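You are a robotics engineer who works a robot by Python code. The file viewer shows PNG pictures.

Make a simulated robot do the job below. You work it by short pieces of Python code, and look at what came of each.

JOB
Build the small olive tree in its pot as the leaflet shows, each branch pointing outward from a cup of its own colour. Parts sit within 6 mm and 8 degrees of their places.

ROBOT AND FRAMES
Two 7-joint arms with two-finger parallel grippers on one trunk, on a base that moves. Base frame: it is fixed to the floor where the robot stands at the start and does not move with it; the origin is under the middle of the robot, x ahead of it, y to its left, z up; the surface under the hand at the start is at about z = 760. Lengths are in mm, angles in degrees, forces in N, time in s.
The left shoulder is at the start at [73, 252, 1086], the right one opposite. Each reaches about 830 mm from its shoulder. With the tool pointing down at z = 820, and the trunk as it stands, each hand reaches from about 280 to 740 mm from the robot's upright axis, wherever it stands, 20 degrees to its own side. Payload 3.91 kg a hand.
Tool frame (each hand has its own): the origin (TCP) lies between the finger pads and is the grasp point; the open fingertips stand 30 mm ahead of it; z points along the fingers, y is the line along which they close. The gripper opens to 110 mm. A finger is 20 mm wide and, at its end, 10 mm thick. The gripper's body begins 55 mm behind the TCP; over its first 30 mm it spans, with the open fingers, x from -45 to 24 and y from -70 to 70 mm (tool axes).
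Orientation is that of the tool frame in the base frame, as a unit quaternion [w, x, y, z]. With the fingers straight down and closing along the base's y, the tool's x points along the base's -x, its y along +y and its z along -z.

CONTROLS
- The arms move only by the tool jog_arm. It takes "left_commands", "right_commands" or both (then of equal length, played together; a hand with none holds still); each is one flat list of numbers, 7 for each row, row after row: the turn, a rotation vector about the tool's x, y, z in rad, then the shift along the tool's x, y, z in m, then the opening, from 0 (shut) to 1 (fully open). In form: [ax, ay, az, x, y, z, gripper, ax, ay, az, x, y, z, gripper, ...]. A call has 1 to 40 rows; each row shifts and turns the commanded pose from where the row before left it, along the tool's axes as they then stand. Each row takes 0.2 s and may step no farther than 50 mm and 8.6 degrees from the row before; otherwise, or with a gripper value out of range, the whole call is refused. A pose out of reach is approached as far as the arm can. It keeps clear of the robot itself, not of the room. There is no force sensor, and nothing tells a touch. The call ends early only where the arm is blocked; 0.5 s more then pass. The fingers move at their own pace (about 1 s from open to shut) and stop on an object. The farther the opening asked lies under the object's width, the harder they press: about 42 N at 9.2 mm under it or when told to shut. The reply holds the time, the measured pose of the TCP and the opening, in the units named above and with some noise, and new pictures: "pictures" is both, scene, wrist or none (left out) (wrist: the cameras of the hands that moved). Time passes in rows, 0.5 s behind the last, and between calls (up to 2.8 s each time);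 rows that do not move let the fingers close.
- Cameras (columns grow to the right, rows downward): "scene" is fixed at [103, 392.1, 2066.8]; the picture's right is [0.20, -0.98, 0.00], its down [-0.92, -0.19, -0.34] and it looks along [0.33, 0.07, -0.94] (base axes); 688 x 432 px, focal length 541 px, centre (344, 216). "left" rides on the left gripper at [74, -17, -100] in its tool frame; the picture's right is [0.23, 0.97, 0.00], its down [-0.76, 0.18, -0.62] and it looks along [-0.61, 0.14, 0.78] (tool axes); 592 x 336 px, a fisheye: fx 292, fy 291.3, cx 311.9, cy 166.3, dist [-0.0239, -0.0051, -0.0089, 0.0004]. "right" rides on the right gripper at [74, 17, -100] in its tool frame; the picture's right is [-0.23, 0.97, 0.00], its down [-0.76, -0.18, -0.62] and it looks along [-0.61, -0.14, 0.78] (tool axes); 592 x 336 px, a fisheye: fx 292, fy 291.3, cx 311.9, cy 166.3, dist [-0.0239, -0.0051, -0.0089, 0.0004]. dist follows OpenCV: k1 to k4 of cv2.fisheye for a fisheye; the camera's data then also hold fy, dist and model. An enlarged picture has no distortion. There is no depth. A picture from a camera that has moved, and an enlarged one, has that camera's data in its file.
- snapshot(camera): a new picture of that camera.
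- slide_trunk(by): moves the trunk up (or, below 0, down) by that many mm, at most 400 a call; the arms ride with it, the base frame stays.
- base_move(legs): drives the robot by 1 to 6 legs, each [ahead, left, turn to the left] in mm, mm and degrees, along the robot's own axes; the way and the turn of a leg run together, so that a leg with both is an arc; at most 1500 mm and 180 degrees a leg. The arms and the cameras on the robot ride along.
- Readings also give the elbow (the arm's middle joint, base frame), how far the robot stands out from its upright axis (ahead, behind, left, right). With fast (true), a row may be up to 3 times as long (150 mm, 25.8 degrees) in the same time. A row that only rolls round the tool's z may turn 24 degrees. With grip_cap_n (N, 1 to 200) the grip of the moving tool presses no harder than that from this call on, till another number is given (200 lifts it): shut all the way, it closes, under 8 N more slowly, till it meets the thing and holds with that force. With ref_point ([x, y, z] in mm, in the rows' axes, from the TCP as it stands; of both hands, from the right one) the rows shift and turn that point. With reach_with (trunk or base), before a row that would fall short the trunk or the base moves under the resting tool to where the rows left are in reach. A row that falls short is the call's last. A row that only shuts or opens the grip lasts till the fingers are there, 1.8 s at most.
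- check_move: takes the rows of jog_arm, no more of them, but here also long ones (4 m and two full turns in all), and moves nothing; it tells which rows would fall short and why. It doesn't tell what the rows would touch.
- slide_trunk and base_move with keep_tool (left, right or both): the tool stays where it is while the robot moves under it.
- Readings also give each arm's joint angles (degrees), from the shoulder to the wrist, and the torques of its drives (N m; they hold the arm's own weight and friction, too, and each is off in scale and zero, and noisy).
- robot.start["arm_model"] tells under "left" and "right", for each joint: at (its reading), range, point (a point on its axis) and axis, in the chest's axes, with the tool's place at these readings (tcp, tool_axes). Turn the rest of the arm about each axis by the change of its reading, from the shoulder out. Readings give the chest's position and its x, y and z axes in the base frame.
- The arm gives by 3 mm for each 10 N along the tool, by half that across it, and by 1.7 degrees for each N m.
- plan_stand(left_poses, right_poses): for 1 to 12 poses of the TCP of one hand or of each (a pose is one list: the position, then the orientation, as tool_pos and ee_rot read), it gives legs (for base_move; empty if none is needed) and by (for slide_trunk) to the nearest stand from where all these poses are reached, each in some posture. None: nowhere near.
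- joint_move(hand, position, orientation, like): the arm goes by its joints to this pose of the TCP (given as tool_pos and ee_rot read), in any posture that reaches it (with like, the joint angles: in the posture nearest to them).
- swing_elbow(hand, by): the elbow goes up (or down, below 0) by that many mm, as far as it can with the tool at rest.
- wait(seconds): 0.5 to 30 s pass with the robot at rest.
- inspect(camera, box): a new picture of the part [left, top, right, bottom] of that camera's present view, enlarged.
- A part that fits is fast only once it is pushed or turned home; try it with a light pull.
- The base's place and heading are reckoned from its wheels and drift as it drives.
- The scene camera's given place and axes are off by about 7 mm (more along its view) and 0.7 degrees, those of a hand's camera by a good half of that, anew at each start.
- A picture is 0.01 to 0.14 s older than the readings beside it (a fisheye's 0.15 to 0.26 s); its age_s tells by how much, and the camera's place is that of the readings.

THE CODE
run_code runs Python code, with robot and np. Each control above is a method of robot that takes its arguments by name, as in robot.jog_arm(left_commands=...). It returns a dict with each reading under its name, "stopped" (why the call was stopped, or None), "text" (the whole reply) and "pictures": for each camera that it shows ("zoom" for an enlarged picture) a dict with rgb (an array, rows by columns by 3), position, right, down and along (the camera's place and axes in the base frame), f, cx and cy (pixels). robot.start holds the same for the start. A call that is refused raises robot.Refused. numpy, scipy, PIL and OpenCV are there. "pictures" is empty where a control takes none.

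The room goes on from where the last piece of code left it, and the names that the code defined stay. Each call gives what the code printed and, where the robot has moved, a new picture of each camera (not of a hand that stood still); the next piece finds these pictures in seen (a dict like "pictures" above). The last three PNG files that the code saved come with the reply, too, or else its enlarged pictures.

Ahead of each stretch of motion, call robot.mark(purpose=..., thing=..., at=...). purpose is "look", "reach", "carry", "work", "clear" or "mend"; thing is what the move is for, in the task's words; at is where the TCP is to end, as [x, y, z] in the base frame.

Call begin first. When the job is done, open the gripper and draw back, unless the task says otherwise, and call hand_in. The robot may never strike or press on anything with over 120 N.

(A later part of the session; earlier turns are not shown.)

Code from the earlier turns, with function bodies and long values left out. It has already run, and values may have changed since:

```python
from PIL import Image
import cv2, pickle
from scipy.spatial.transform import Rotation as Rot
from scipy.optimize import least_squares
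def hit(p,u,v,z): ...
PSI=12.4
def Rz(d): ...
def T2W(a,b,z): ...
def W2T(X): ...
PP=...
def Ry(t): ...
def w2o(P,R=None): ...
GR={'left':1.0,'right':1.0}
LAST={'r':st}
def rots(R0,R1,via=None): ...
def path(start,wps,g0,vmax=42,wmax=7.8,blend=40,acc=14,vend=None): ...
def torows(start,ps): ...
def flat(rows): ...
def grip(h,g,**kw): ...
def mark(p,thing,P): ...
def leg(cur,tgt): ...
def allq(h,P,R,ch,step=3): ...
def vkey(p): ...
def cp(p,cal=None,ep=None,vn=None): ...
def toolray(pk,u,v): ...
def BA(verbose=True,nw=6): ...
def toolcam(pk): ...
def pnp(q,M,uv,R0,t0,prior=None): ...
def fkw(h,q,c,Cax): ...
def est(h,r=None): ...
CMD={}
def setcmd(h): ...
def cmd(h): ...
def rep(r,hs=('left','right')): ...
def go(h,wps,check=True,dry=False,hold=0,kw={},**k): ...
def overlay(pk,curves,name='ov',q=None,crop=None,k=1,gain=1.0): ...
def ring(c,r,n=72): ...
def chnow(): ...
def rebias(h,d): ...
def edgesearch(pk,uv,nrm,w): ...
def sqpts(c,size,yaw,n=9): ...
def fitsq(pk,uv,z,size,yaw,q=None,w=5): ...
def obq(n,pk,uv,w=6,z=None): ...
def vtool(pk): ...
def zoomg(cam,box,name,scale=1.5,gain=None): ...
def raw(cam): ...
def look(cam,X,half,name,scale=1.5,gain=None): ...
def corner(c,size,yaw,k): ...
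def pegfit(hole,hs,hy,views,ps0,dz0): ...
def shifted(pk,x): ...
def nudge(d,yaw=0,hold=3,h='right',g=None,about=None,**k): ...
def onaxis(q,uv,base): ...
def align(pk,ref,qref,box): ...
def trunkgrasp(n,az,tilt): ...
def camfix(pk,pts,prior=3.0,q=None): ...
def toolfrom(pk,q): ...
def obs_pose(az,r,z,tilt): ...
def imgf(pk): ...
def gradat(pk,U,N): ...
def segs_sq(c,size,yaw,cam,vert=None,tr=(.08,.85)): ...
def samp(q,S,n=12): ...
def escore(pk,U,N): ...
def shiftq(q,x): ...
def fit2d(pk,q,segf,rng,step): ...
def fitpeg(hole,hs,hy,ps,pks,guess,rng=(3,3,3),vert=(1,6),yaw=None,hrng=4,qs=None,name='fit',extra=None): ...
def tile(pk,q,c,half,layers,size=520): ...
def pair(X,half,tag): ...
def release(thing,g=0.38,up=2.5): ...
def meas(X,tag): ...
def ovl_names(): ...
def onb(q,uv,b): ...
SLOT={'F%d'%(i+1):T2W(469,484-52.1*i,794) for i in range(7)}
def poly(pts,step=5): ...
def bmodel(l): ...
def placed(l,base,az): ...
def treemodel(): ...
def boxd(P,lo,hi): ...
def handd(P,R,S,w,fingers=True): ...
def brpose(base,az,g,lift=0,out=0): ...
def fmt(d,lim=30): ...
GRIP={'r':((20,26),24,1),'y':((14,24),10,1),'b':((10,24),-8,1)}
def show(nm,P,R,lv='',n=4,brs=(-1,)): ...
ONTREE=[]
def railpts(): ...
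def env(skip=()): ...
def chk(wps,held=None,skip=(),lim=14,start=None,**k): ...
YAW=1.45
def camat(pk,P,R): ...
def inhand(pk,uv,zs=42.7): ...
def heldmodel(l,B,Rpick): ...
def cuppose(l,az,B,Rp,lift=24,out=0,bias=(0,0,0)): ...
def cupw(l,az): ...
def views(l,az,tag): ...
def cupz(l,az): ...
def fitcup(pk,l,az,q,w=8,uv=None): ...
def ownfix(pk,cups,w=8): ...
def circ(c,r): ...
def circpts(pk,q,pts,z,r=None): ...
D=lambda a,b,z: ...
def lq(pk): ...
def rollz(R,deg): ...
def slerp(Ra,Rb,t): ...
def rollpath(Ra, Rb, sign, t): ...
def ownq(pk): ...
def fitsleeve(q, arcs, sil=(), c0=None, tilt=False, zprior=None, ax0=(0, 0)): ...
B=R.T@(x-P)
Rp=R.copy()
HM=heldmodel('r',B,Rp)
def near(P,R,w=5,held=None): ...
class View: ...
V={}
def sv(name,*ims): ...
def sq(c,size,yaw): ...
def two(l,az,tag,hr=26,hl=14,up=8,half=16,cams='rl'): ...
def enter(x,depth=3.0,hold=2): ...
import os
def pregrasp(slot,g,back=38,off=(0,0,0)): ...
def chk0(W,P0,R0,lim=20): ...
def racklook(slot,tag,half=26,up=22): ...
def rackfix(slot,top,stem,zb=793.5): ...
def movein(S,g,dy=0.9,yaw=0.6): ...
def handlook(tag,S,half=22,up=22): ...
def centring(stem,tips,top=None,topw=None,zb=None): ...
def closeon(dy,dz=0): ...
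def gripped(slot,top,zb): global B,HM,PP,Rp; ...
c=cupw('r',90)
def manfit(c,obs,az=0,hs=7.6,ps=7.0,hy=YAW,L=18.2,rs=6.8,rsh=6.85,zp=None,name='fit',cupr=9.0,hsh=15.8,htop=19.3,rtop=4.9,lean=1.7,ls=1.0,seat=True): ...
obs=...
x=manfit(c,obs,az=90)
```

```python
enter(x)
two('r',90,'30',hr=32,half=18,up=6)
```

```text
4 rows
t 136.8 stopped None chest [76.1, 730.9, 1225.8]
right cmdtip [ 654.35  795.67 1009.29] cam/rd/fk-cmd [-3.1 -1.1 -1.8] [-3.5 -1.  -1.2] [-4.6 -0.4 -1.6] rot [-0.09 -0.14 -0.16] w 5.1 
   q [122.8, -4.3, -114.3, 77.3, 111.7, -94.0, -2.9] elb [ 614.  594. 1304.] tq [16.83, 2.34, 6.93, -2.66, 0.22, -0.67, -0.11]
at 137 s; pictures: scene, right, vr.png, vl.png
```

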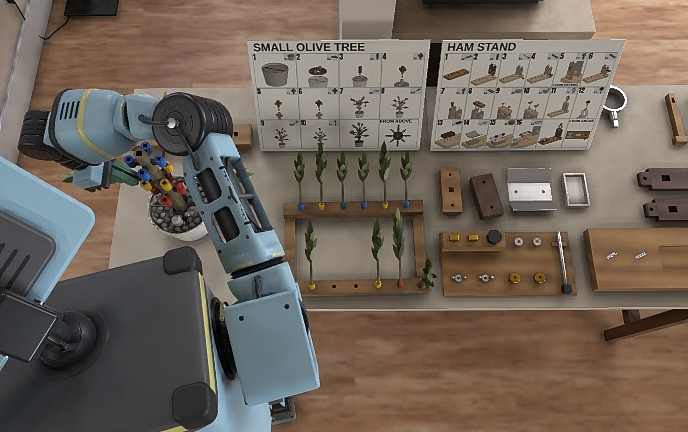

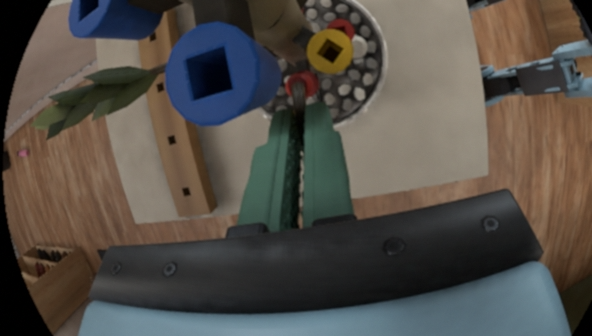

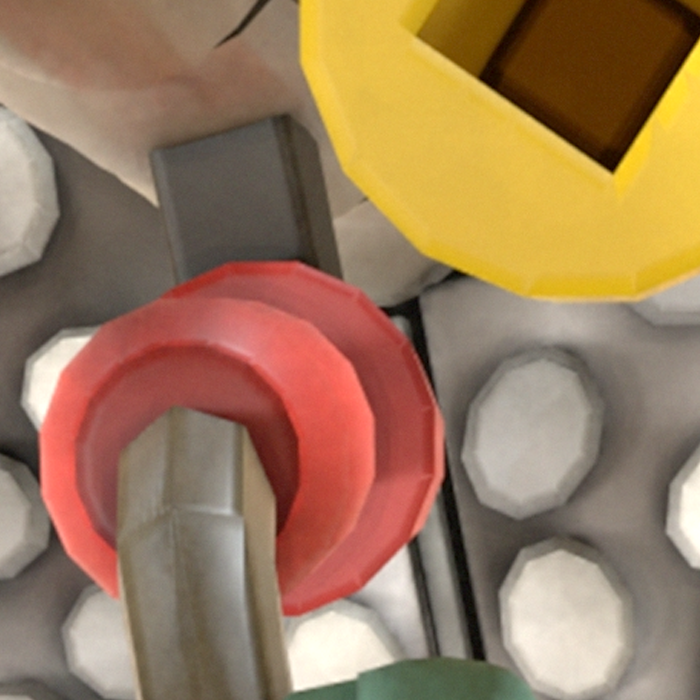

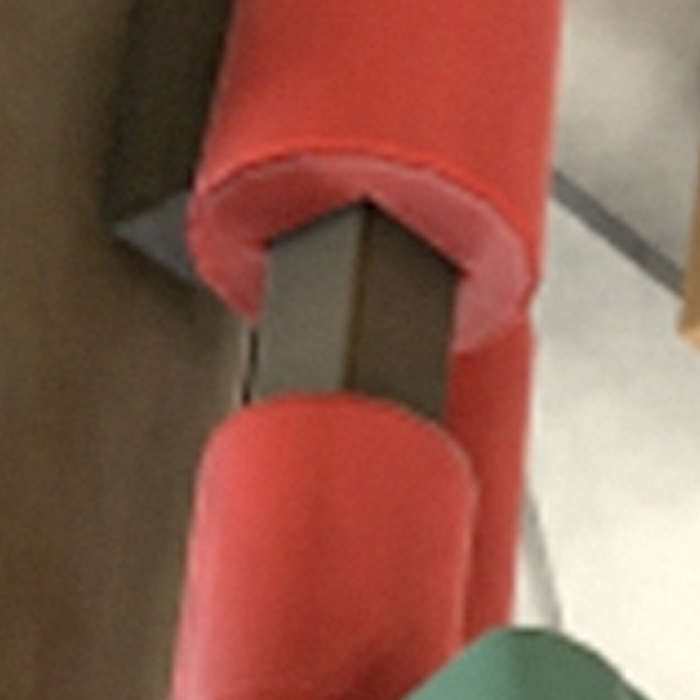

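```python
def home(gap,d=(0,0),over=1.2):
    P,R=cmd('right')
    go('right',[(P+D(d[0],d[1],-gap-over),R,GR['right'])],hold=2,vmax=35)
home(13.5,(0.1,-0.4),1.4)
two('r',90,'31',half=22,up=4,cams='l')
```

```text
4 rows
t 137.7 stopped None chest [76.0, 730.9, 1225.8]
right cmdtip [654.45 795.27 994.39] cam/rd/fk-cmd [-3.5 -1.2  0.7] [-3.6 -1.9 -0.3] [-5.1 -1.2  0.6] rot [ 0.17  0.02 -0.1 ] w 5.1 
   q [121.5, -4.2, -114.8, 77.6, 110.7, -93.0, -2.5] elb [ 615.  591. 1296.] tq [16.75, 2.54, 5.75, -2.06, 0.21, -0.84, 0.01]
at 138 s; pictures: scene, right, vl.png
```

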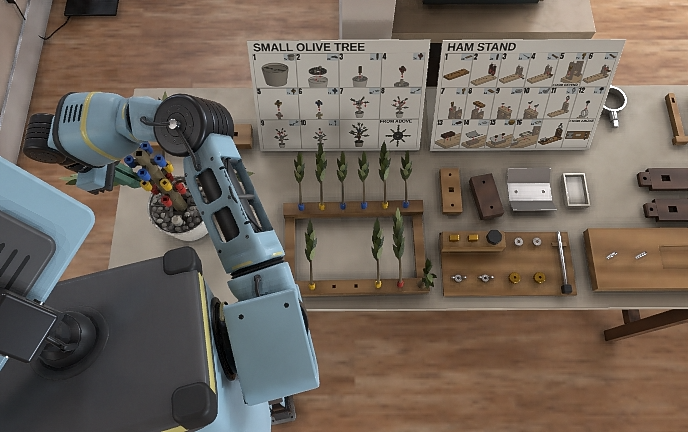

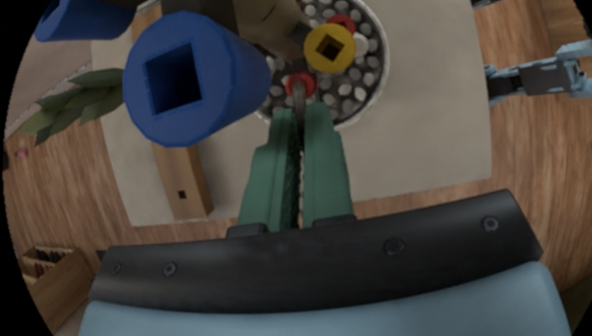

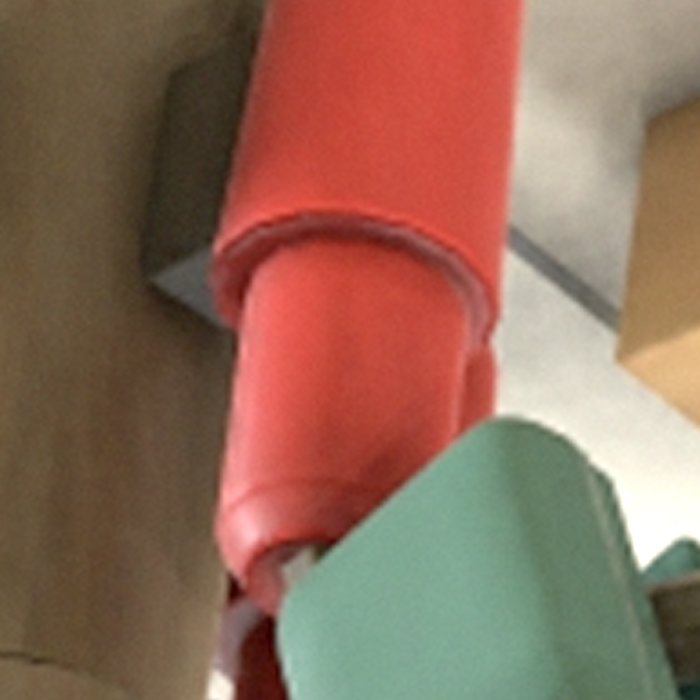

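```python
ONTREE.append(('r',90))
P0,R0=cmd('right')
biasF=np.array([-2.5,-2.6,2.0])
Pa,Rg=pregrasp('F6',GRIP['r'],off=(0.5,2.6,0))
W=[(P0-70*R0[:,2]+D(0,0,10),R0,0.17,30),
   (T2W(615,820,1190),slerp(R0,Rg,0.08),0.2,60),
   (T2W(545,620,1190),slerp(R0,Rg,0.45),0.2,80),
   (Pa-90*Rg[:,2]+D(-15,30,15),slerp(R0,Rg,0.97),0.2,60),
   (Pa,Rg,0.2)]
chk0(W,P0,R0,28)
go('right',W,dry=True)
Pc,Rc=brpose(cupw('r',180),180+YAW,GRIP['r'],lift=25); show('r180',Pc,Rc)
show('F6',Pa,Rg)
```

```text
26 rows; near: 0[body:27 bodyL:24 bumpL:13 cam:20 fing:0 fingL:12] 1[bumpL:27 fing:4 fingL:13] 2[fingL:18] 3[fing:27] 4[fing:27] 23[fingL:17] 24[fing:19 fingL:12] 25[fing:14 fingL:10]
26 rows; CHECK: every row is in reach
r180 wrist [ 514.  738. 1221.]
    mg  1 [  94   19  -79  127   62 -114  -68] [ 643  466 1154] clear 96
    mg 16 [ 123   18 -104  127   77  -86  -57] [ 638  468 1304] clear 111
    mg 16 [ 148    6 -126  127   88  -57  -53] [ 570  517 1428] clear 113
    mg  1 [ 168  -13 -141  127  104  -27  -57] [ 458  597 1489] clear 113
F6 wrist [ 596.  232. 1052.]
    mg  0 [ 152  121 -147  114   72 -109   20] [ 299  156 1087] clear 458
    mg 10 [ 129  108 -137  114   83  -92   24] [ 327  133 1167] clear 458
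    mg 30 [ 67 101 -88 114  93 -74  24] [ 372  134 1241] clear 458
    mg 30 [  1 111 -39 114 106 -54  21] [ 442  168 1312] clear 458
at 138 s; pictures: scene
```

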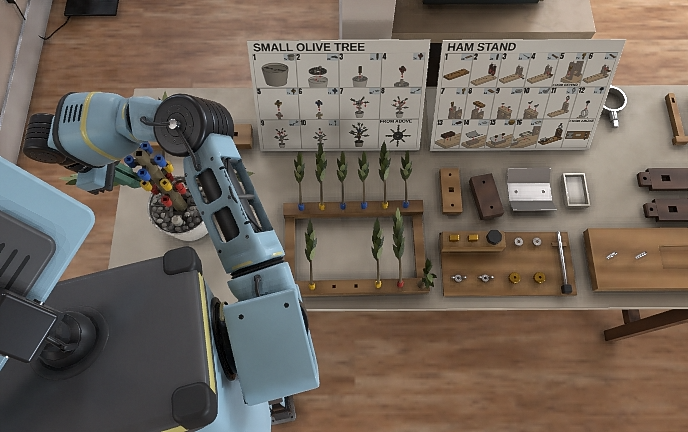

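```python
release('red branch 3',0.15,1.3)
mark('reach','red branch 4',Pa)
go('right',W,hold=2)
def racklook(slot,tag,half=26,up=22):
    pk='r'+tag; look('right',SLOT[slot]+D(12,0,up),55,pk,1.0); os.remove(pk+'.png')
    V['r']=View(pk,ownq(pk),SLOT[slot]+D(12,2,up),half,800); sv('vr',V['r'].im)
racklook('F6','32')
```

```text
None 16.0
28 rows
t 144.2 stopped None chest [76.1, 730.8, 1225.8]
right cmdtip [506.83 230.56 851.34] cam/rd/fk-cmd [ 0.8 -4.4  1.4] [-0.1 -3.6  1. ] [-1.2 -3.4 -0.1] rot [-0.04  0.1   0.17] w 22.4 
   q [113.3, 104.4, -126.6, 113.1, 86.0, -85.6, 23.3] elb [ 340.  130. 1195.] tq [0.95, -1.88, 6.87, 1.19, 0.24, -0.63, -0.04]
at 144 s; pictures: scene, right, vr.png
```

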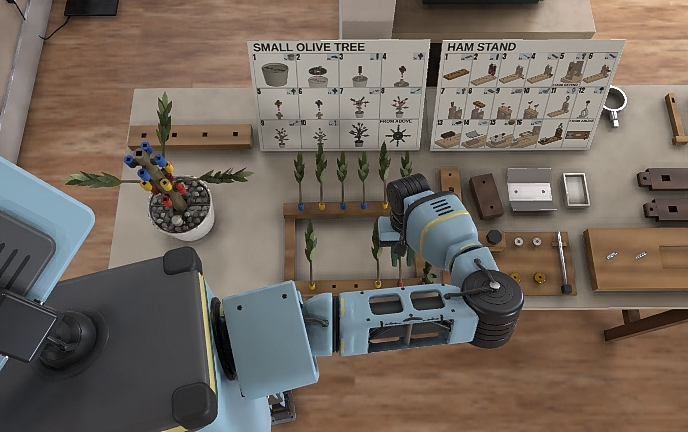

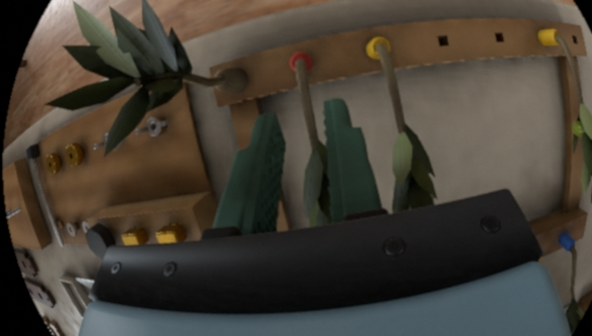

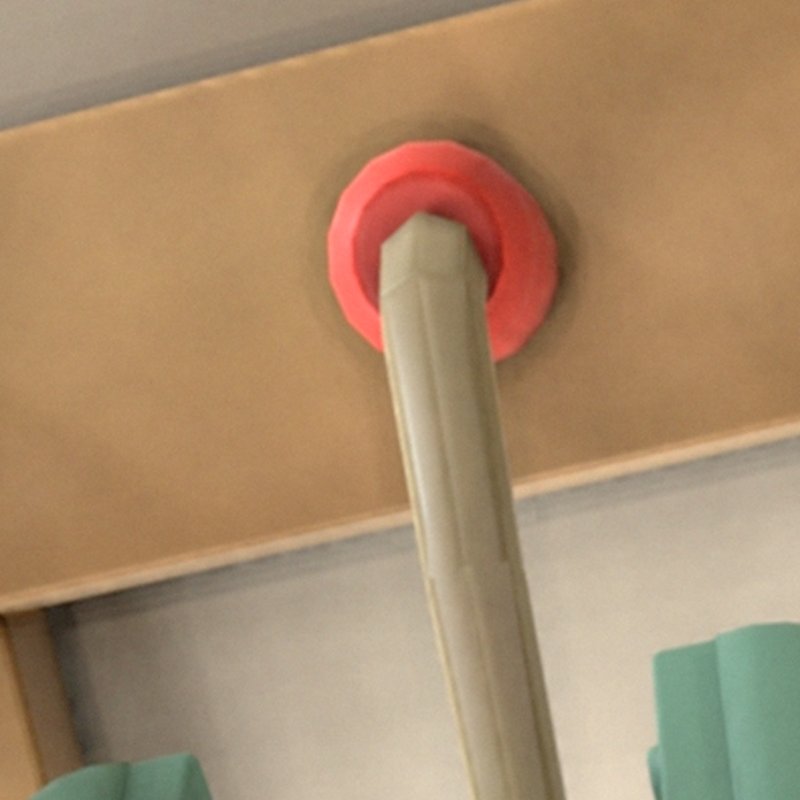

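```python
S=rackfix('F6',(427,247),[(434,290,28.5),(460,480,33.5),(516,790,36)],zb=792.5)
movein(S,GRIP['r'])
handlook('33',S)
```

```text
sleeve [ 2.73  5.25 -1.5 ]
 stem [ 3.7  0.9 28.5]
 stem [15.4  0.7 33.5]
 stem [34.4  0.6 36. ]
5 rows
t 145.5 stopped None chest [77.0, 730.6, 1227.7]
right cmdtip [491.09 233.25 817.13] cam/rd/fk-cmd [ 1.6 -3.5  1. ] [ 1.1 -2.6  1.8] [ 1.4 -2.3  2. ] rot [-0.25  0.28  0.27] w 17.5 
   q [106.3, 101.3, -128.7, 112.2, 85.3, -76.6, 24.7] elb [ 353.  128. 1202.] tq [1.88, 0.18, 6.22, 1.59, 0.23, -0.79, -0.11]
at 146 s; pictures: scene, right, vr.png
```

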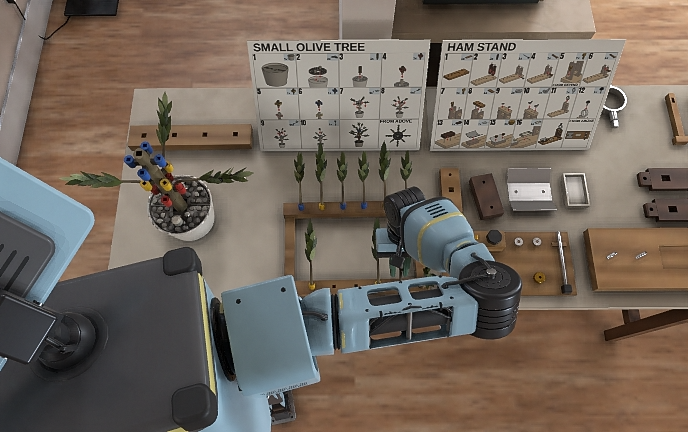

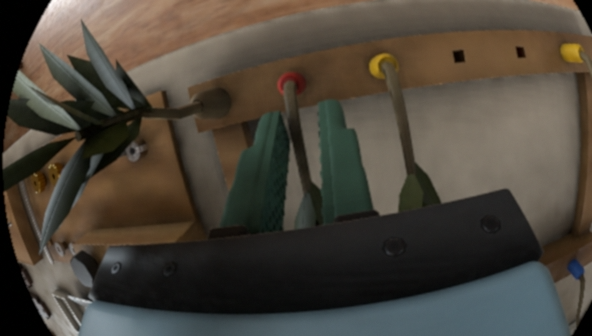

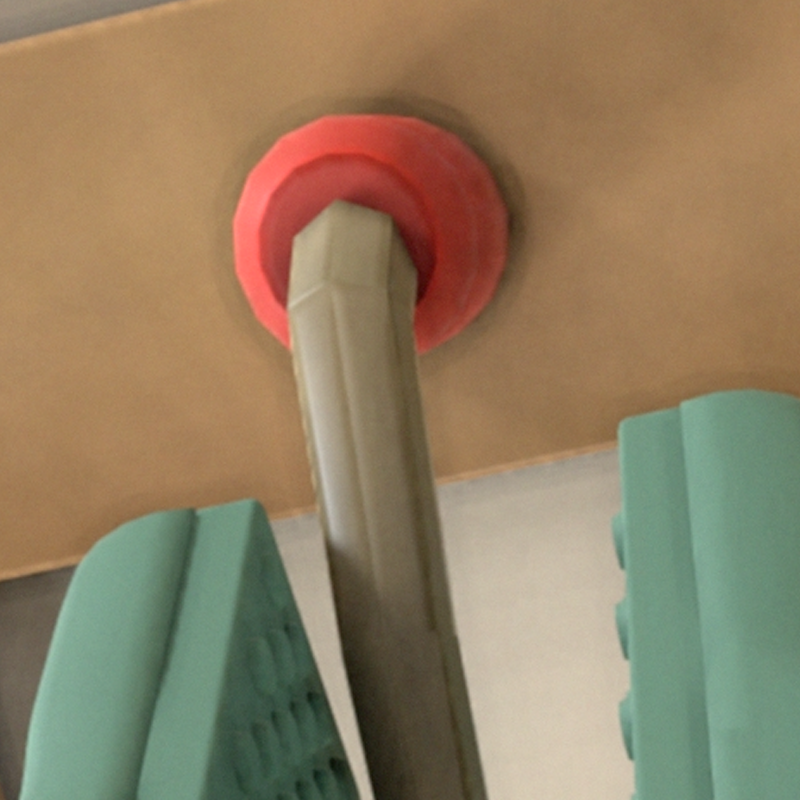

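```python
handlook('33',S)
dy=centring([(385,560,33.5),(408,700,35.5),(425,780,36)],[(258,500),(621,421)],top=(348,241),zb=792)
```

```text
tips [[  8.7 -12.1  30. ]
 [  8.7   7.8  30. ]] centre -2.17
 stem [ 6.8 -5.3 23.9]
 stem [ 1.2 -5.4 19.2]
 stem [-2.4 -5.4 17. ]
B [ 8.37 -5.78 61.24]
stem - centre -3.18
at 146 s; pictures: vr.png
```

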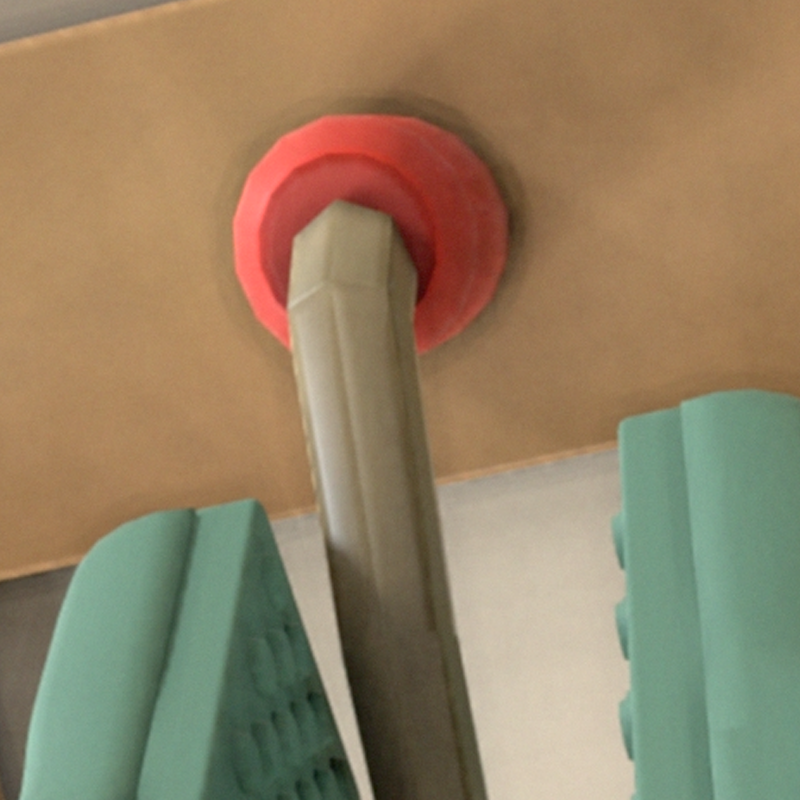

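```python
def closeon(dy,dz=0):
    P,R=cmd('right'); P1=P+dy*R[:,1]+dz*R[:,2]
    rows=[0,0,0]+list(R.T@(P1-P)/1000)+[0.12]+[0,0,0,0,0,0,0.0]
    r=robot.jog_arm(right_commands=[float(v) for v in rows])
    CMD['right']=w2o(P1,R); GR['right']=0.0; rep(r,('right',))
closeon(-3.1)
handlook('34',S)
```

```text
t 146.2 stopped None chest [76.9, 730.8, 1227.7]
right cmdtip [491.12 230.15 817.13] cam/rd/fk-cmd [ 0.4 -2.2  2.3] [-0.6 -3.1  2.5] [ 0.4 -2.3  2.2] rot [0.04 0.17 0.11] w 5.2 
   q [106.2, 101.8, -128.5, 111.9, 85.4, -76.6, 23.9] elb [ 352.  130. 1207.] tq [0.53, -0.1, 5.52, -0.14, -0.01, -0.74, -0.03]
at 146 s; pictures: scene, right, vr.png
```

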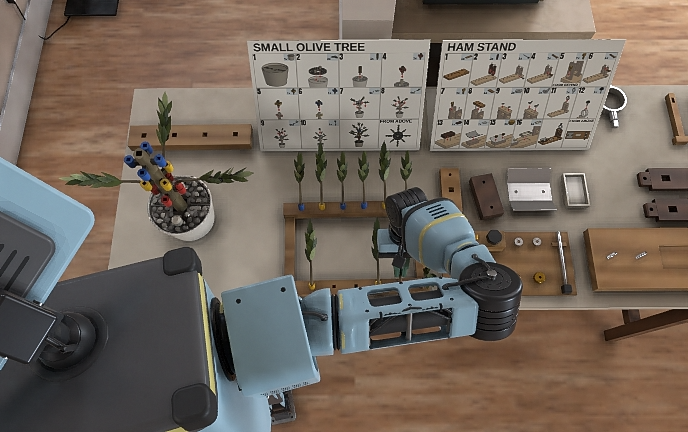

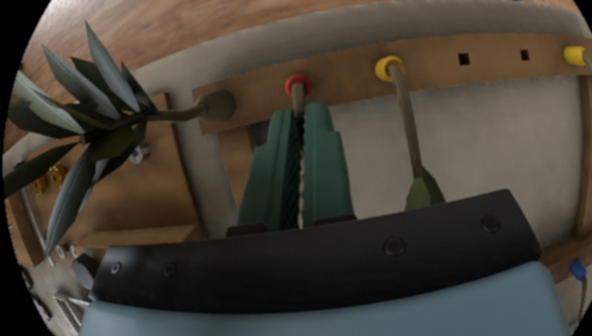

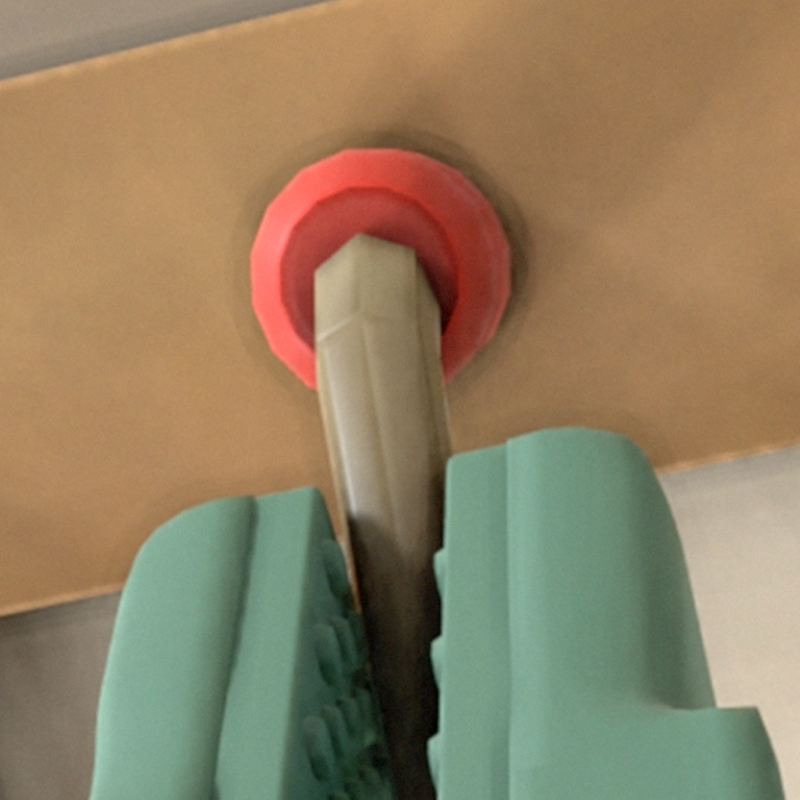

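```python
gripped('F6',(369,275),792)
sp=cp(dict(seen['scene'],cam='scene',ep=2))
for z in (1250,1300,1350,1400):
    print(z,W2T(hit(sp,200,262,z)),W2T(hit(sp,216,420,z)))
P,R=PP,Rp
bias=(-3.5,-2.5,0.5)
Pc,Rc=cuppose('r',180,B,Rp,lift=24.5,out=1,bias=bias)
Po,Ro=cuppose('r',180,B,Rp,lift=30,out=36,bias=bias)
print(W2T(Pc),W2T(Po))
RZ=lambda d: Rz(d)@Rp
W=[(P+[0,0,34],R,0,12),(P+D(25,40,170),RZ(12),0,70),(T2W(640,520,1170),RZ(70),0,90),(T2W(625,690,1225),RZ(140),0,60),(Po+D(-5,0,140),Rc,0,50),(Po,Rc,0,25),(Pc,Rc,0)]
chk(W,held=HM,lim=30)
```

```text
B [ 6.53 -1.91 60.41]
1250 [ 404.7   578.25 1250.  ] [ 175.72  537.98 1250.  ]
1300 [ 391.06  564.54 1300.  ] [ 176.22  526.76 1300.  ]
1350 [ 377.42  550.83 1350.  ] [ 176.72  515.54 1350.  ]
1400 [ 363.78  537.12 1400.  ] [ 177.22  504.32 1400.  ]
[ 594.5   742.38 1046.49] [ 559.52  741.5  1051.99]
34 rows; near: 0[bodyL:9 bump:26 bumpL:1 fing:29 fingL:23 held:-7 heldL:16] 1[bodyL:10 bumpL:17 fingL:28 held:0 heldL:16] 2[bodyL:23 held:23 heldL:8] 3[heldL:18] 25[held:24] 26[held:21] 27[held:19] 28[held:19] 29[held:21] 30[held:28] 31[fing:27 held:10] 32[body:25 fing:13 held:4] 33[body:19 fing:8 held:3]
every row is in reach
at 146 s; pictures: scene
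```

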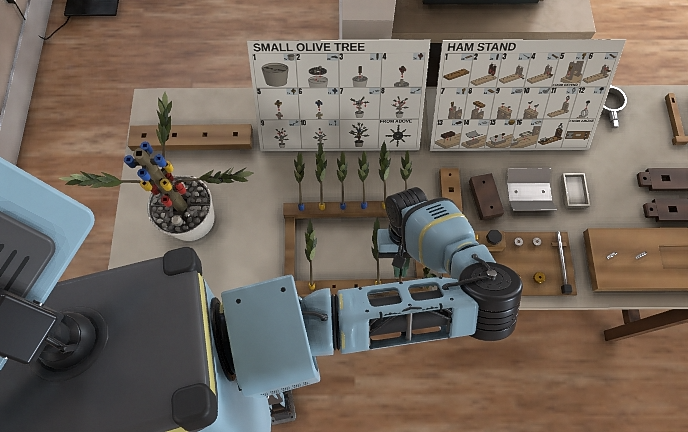

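```python
r=robot.snapshot(camera='left')
Image.fromarray(r['pictures']['left']['rgb']).resize((1184,672),Image.LANCZOS).save('lfull.png')
print([ (k,v) for k,v in LAST['r'].items() if 'stand' in k or 'out' in k or 'chest' in k])
```

```text
[("right joints allow a turn about the tool's z of", [140.0, -190.0]), ('stands out', [362.0, 280.0, 645.0, 645.0]), ('chest position', [76.9, 730.8, 1227.7]), ('chest axes', [[0.8531, 0.4436, -0.2746], [-0.4614, 0.8872, -0.0002], [0.2436, 0.1268, 0.9616]])]
at 146 s; pictures: lfull.png
```

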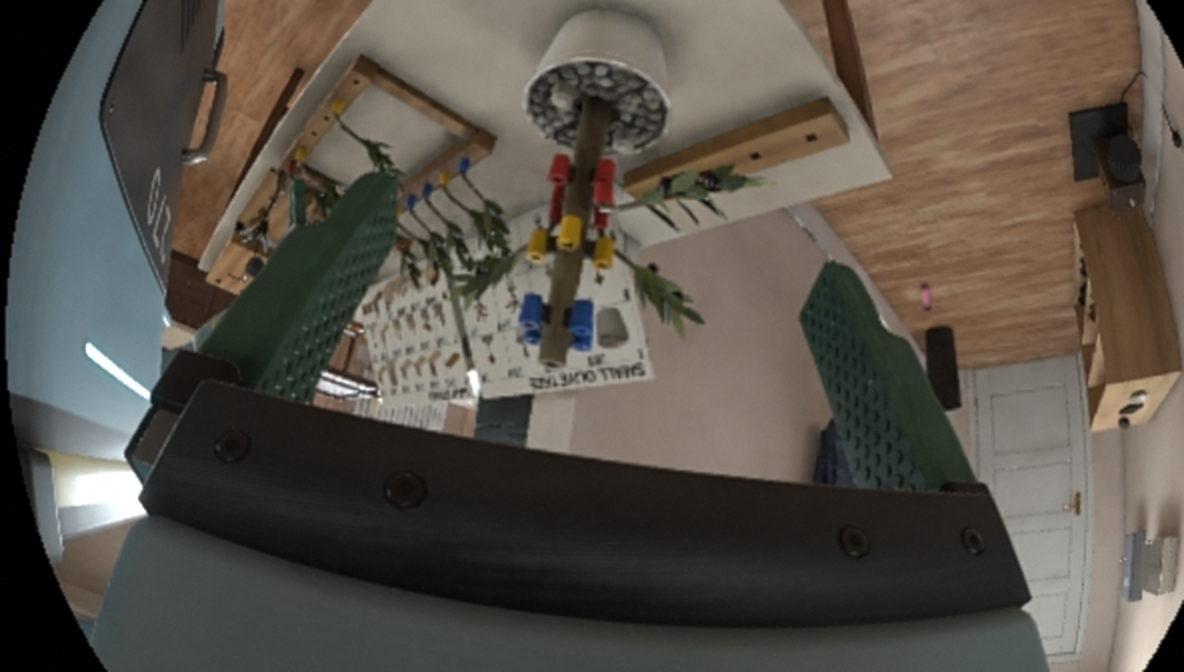

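```python
W=[(P+[0,0,34],R,0,12),(P+D(25,30,170),RZ(10),0,70),(T2W(640,520,1170),RZ(70),0,90),(T2W(620,690,1225),RZ(140),0,60),(Po+D(-12,0,140),Rc,0,50),(Po,Rc,0,25),(Pc,Rc,0)]
mark('carry','red branch 4',Pc)
go('right',W,hold=3)
two('r',180,'35',hr=36,half=18,up=8)
```

```text
37 rows
t 154.0 stopped None chest [80.2, 731.8, 1221.9]
right cmdtip [ 606.7   742.69 1019.09] cam/rd/fk-cmd [-0.6 -3.9  0.4] [-1.3 -3.5  0.6] [-0.8 -4.   1.2] rot [-0.24  0.13  0.26] w 5.2 
   q [128.2, 17.3, -107.6, 127.4, 78.9, -81.7, -56.8] elb [ 632.  472. 1325.] tq [12.94, -0.17, 7.51, -1.71, -0.12, -0.5, -0.05]
at 154 s; pictures: scene, right, vr.png, vl.png
```

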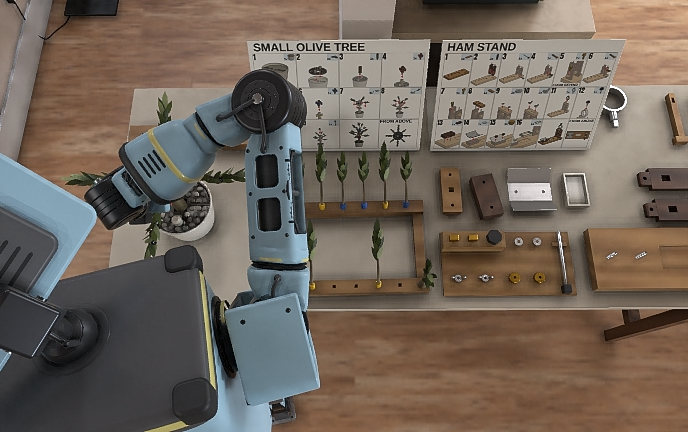

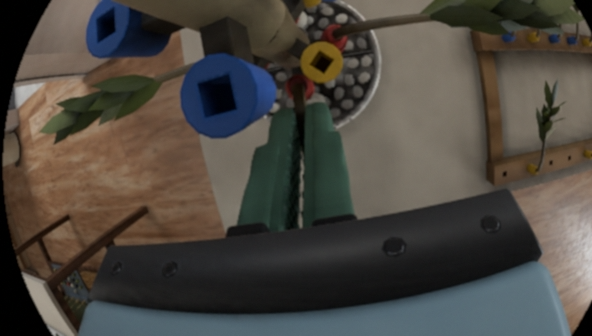

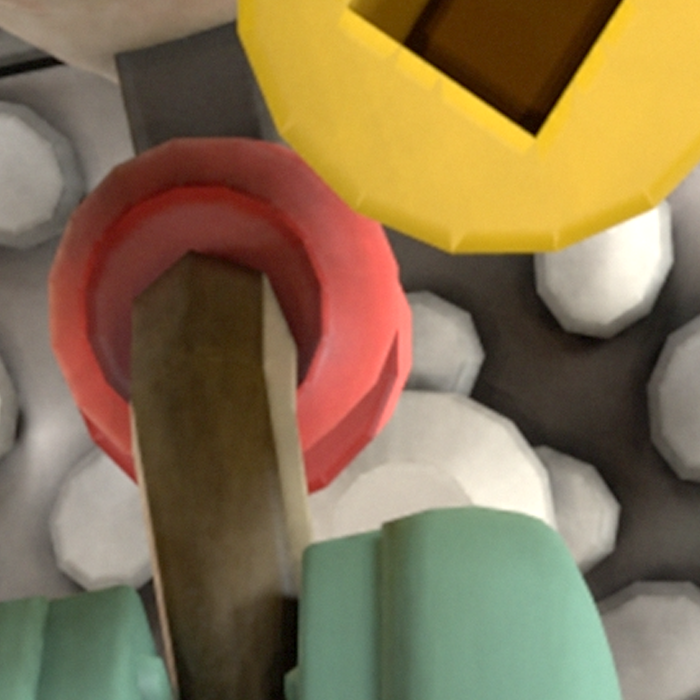

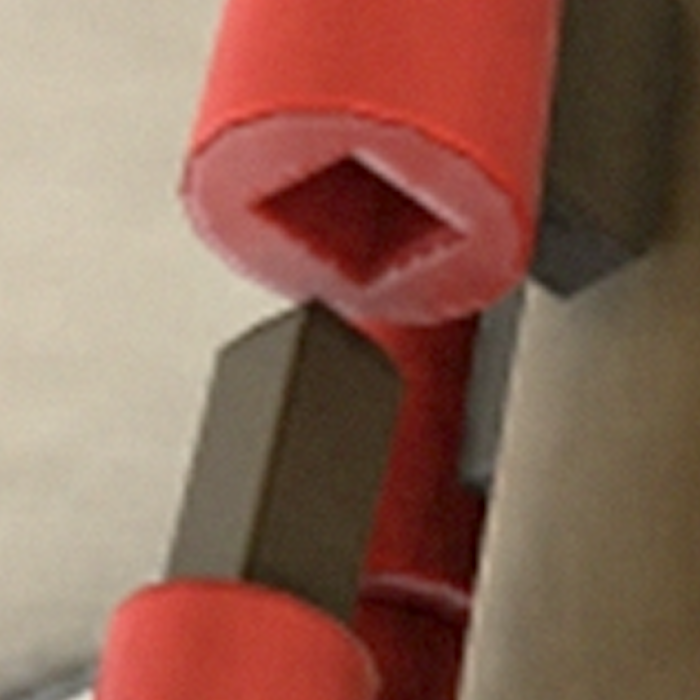

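```python
c=cupw('r',180)
obs={'r':dict(cup=[(402,290),(411,325),(410,370),(392,418),(355,462),(320,490),(135,481),(92,440)],
   top=[(130,398),(97,358),(84,305),(97,245),(135,203),(195,184),(255,197),(300,238),(324,300),(318,355)],
   shoulder=[(128,452),(75,405),(52,340),(51,275),(75,215),(120,165),(185,139)],arc=[(385,232),(398,280),(397,330),(378,385),(345,423),(308,452)]),
 'l':dict(hole=[(245,210),(352,151),(472,234),(362,290)],tip=[(217,356),(312,297),(405,380)],sil=[(211,385),(167,570),(400,405),(356,610)],ridge=[(303,330),(246,572)],arc=[(103,635),(125,598),(165,580),(225,579),(290,594),(345,625),(372,665)])}
x=manfit(c,obs,az=180)
```

```text
chamfer top - hole (a,b,z) [ 1.39 -3.48  6.55] sd [0.21 0.26 0.34] lean a,b [-1.7 -1.6] yaw -1.0 L 18.2 r top/base/sh/cup [5.   7.14 6.98 9.3 ] cost 25.1 gap to seat 24.7
  r camera off [-1.9 -6.6 -0.6]
  l camera off [ 0.5  0.6 -0.2]
at 154 s; pictures: fit.png
```

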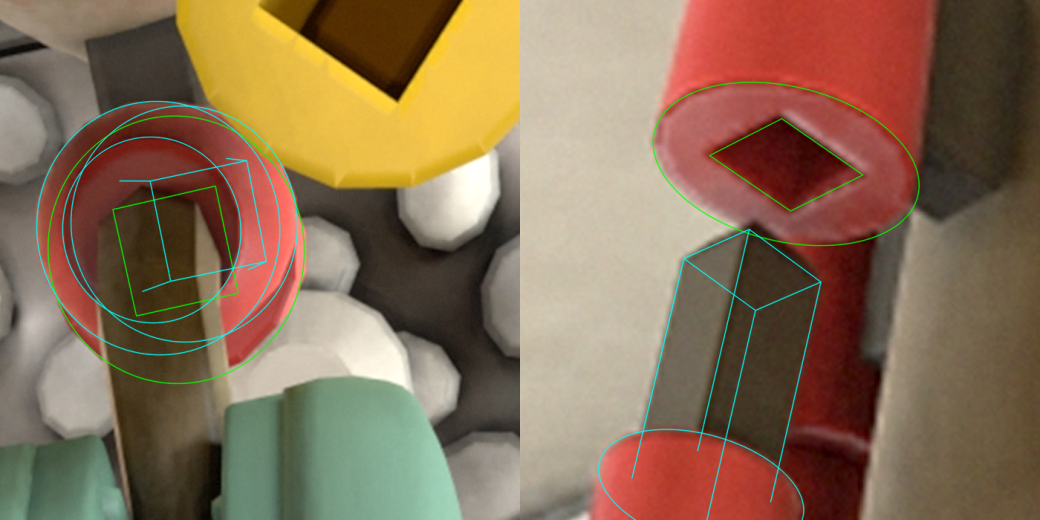

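```python
nudge((-1.4,3.4,-2.2),hold=2)
two('r',180,'36',hr=36,half=18,up=8)
```

```text
3 rows
t 154.8 stopped None chest [80.1, 731.6, 1221.9]
right cmdtip [ 605.3   746.09 1016.89] cam/rd/fk-cmd [-2.3 -2.1 -1.2] [-0.9 -1.3 -0.2] [-1.4 -2.   0.8] rot [-0.19  0.06  0.22] w 5.2 
   q [127.8, 16.1, -107.6, 126.7, 78.7, -81.8, -56.3] elb [ 637.  477. 1320.] tq [12.96, 1.13, 6.88, -2.16, -0.21, -0.37, -0.11]
at 155 s; pictures: scene, right, vr.png, vl.png
```

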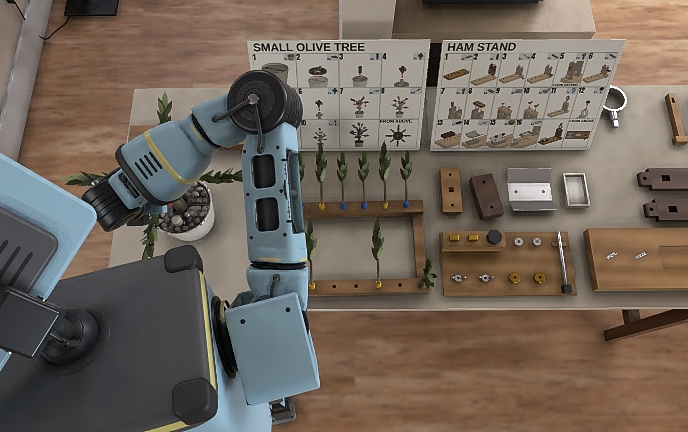

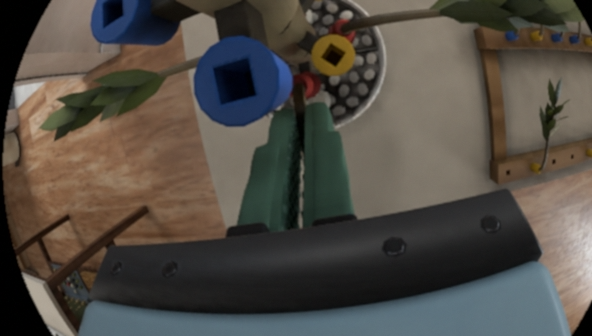

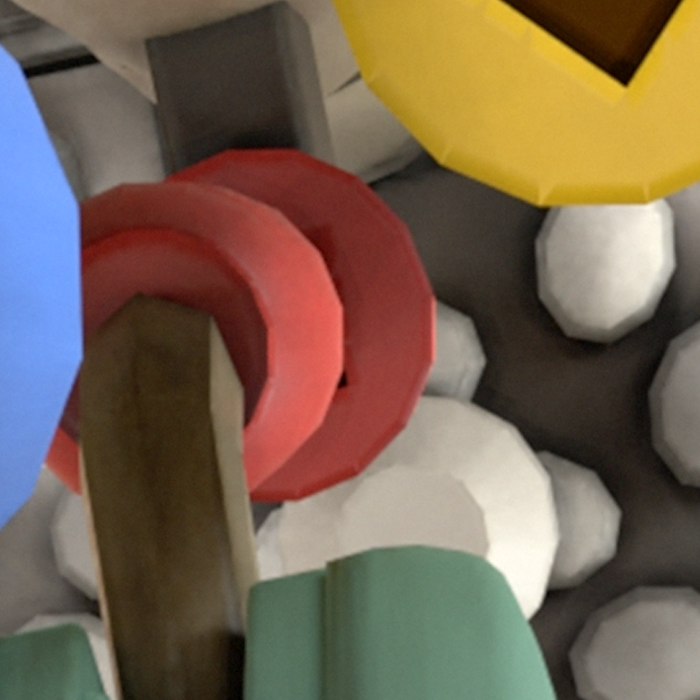

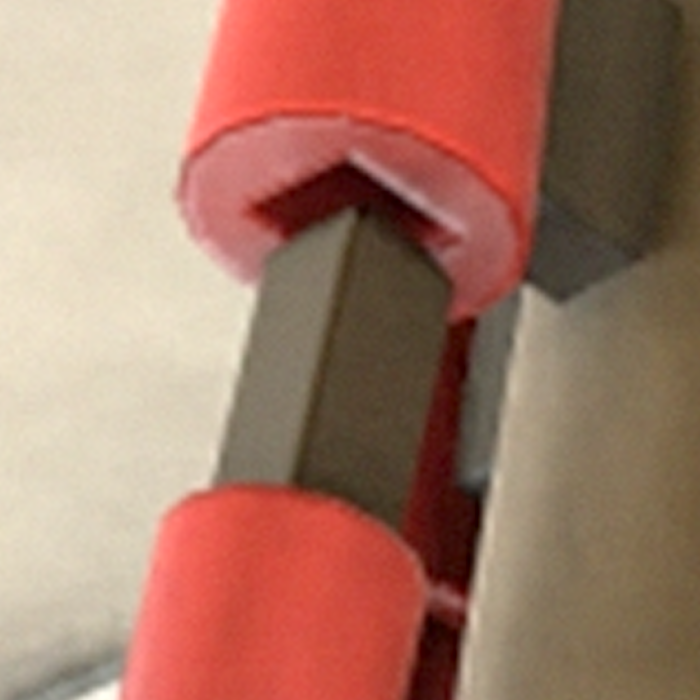

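```python
obs={'r':dict(cup=[(170,177),(228,151),(295,149),(358,177),(408,228),(434,295),(434,362),(408,426),(358,476),(290,501)],hole=[(348,385)],
   top=[(84,248),(140,229),(200,241),(245,280),(270,345),(265,400)],
   shoulder=[(84,203),(125,184),(160,182),(50,468),(78,491)],arc=[(320,255),(342,315),(342,375),(322,425),(288,463),(252,490)]),
 'l':dict(hole=[(242,214),(348,155),(467,238)],tip=[(264,264),(358,205),(452,287)],sil=[(258,292),(216,475),(446,315),(404,515)],ridge=[(350,235),(296,478)],arc=[(158,530),(178,502),(215,487),(275,485),(340,499),(395,530),(422,570)])}
x=manfit(c,obs,az=180)
```

```text
chamfer top - hole (a,b,z) [-0.16  1.18  3.46] sd [0.2  0.25 0.33] lean a,b [-2.  -0.6] yaw -0.7 L 18.2 r top/base/sh/cup [5.1  6.98 6.99 9.18] cost 13.8 gap to seat 21.7
  r camera off [-2.1 -4.9 -0.4]
  l camera off [ 0.5  0.7 -0.3]
at 155 s; pictures: fit.png
```

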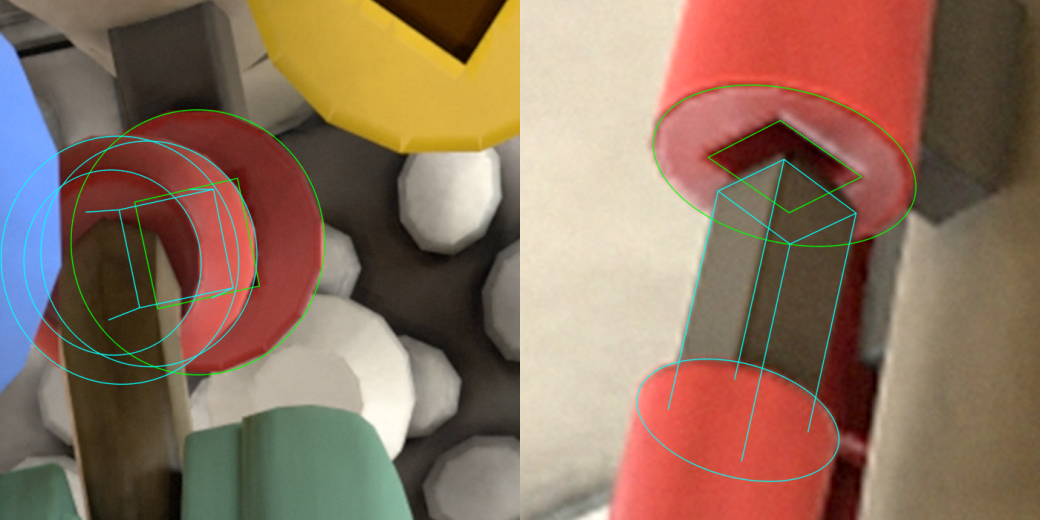

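```python
x2=x.copy(); x2[:2]*=0.85
enter(x2)
two('r',180,'37',half=20,up=6,cams='l')
```

```text
4 rows
t 155.7 stopped None chest [80.1, 731.8, 1221.9]
right cmdtip [ 605.44  745.09 1010.43] cam/rd/fk-cmd [-1.3 -2.2  0.3] [-1.  -1.2 -1.1] [-1.7 -2.   1. ] rot [-0.24  0.14  0.19] w 5.2 
   q [127.1, 16.1, -108.2, 126.9, 77.7, -81.6, -55.9] elb [ 634.  477. 1322.] tq [13.43, 0.33, 7.14, -1.58, -0.16, -0.48, -0.05]
at 156 s; pictures: scene, right, vl.png
```

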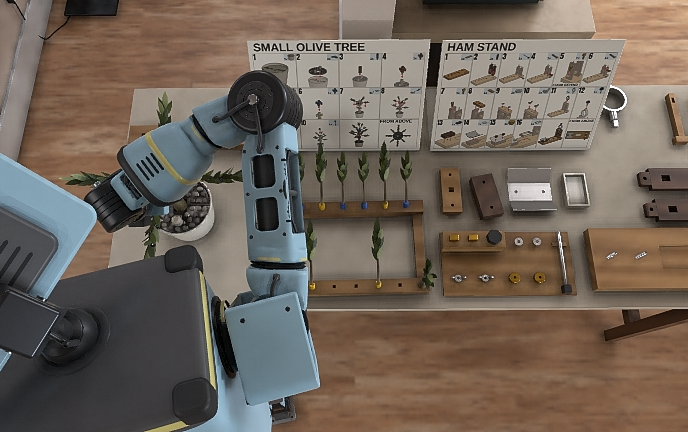

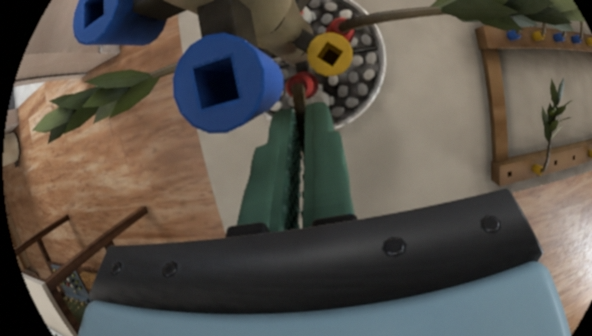

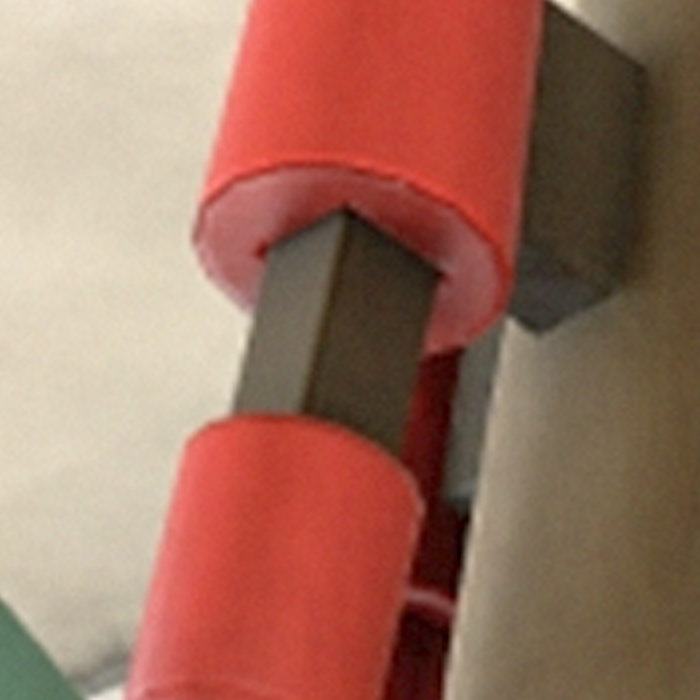

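```python
home(15.4,(0.35,0.1),1.3)
two('r',180,'38',half=22,up=4,cams='l')
```

```text
4 rows
t 156.6 stopped None chest [79.8, 731.6, 1221.9]
right cmdtip [605.79 745.19 993.73] cam/rd/fk-cmd [-2.5 -2.6  0.5] [-3.1 -2.9  1.6] [-2.7 -3.   1.9] rot [-0.14  0.07  0.32] w 5.2 
   q [125.4, 15.6, -109.8, 127.0, 75.1, -81.1, -54.6] elb [ 637.  480. 1307.] tq [12.37, 0.68, 5.84, -0.66, 0.08, -0.46, 0.01]
at 157 s; pictures: scene, right, vl.png
```

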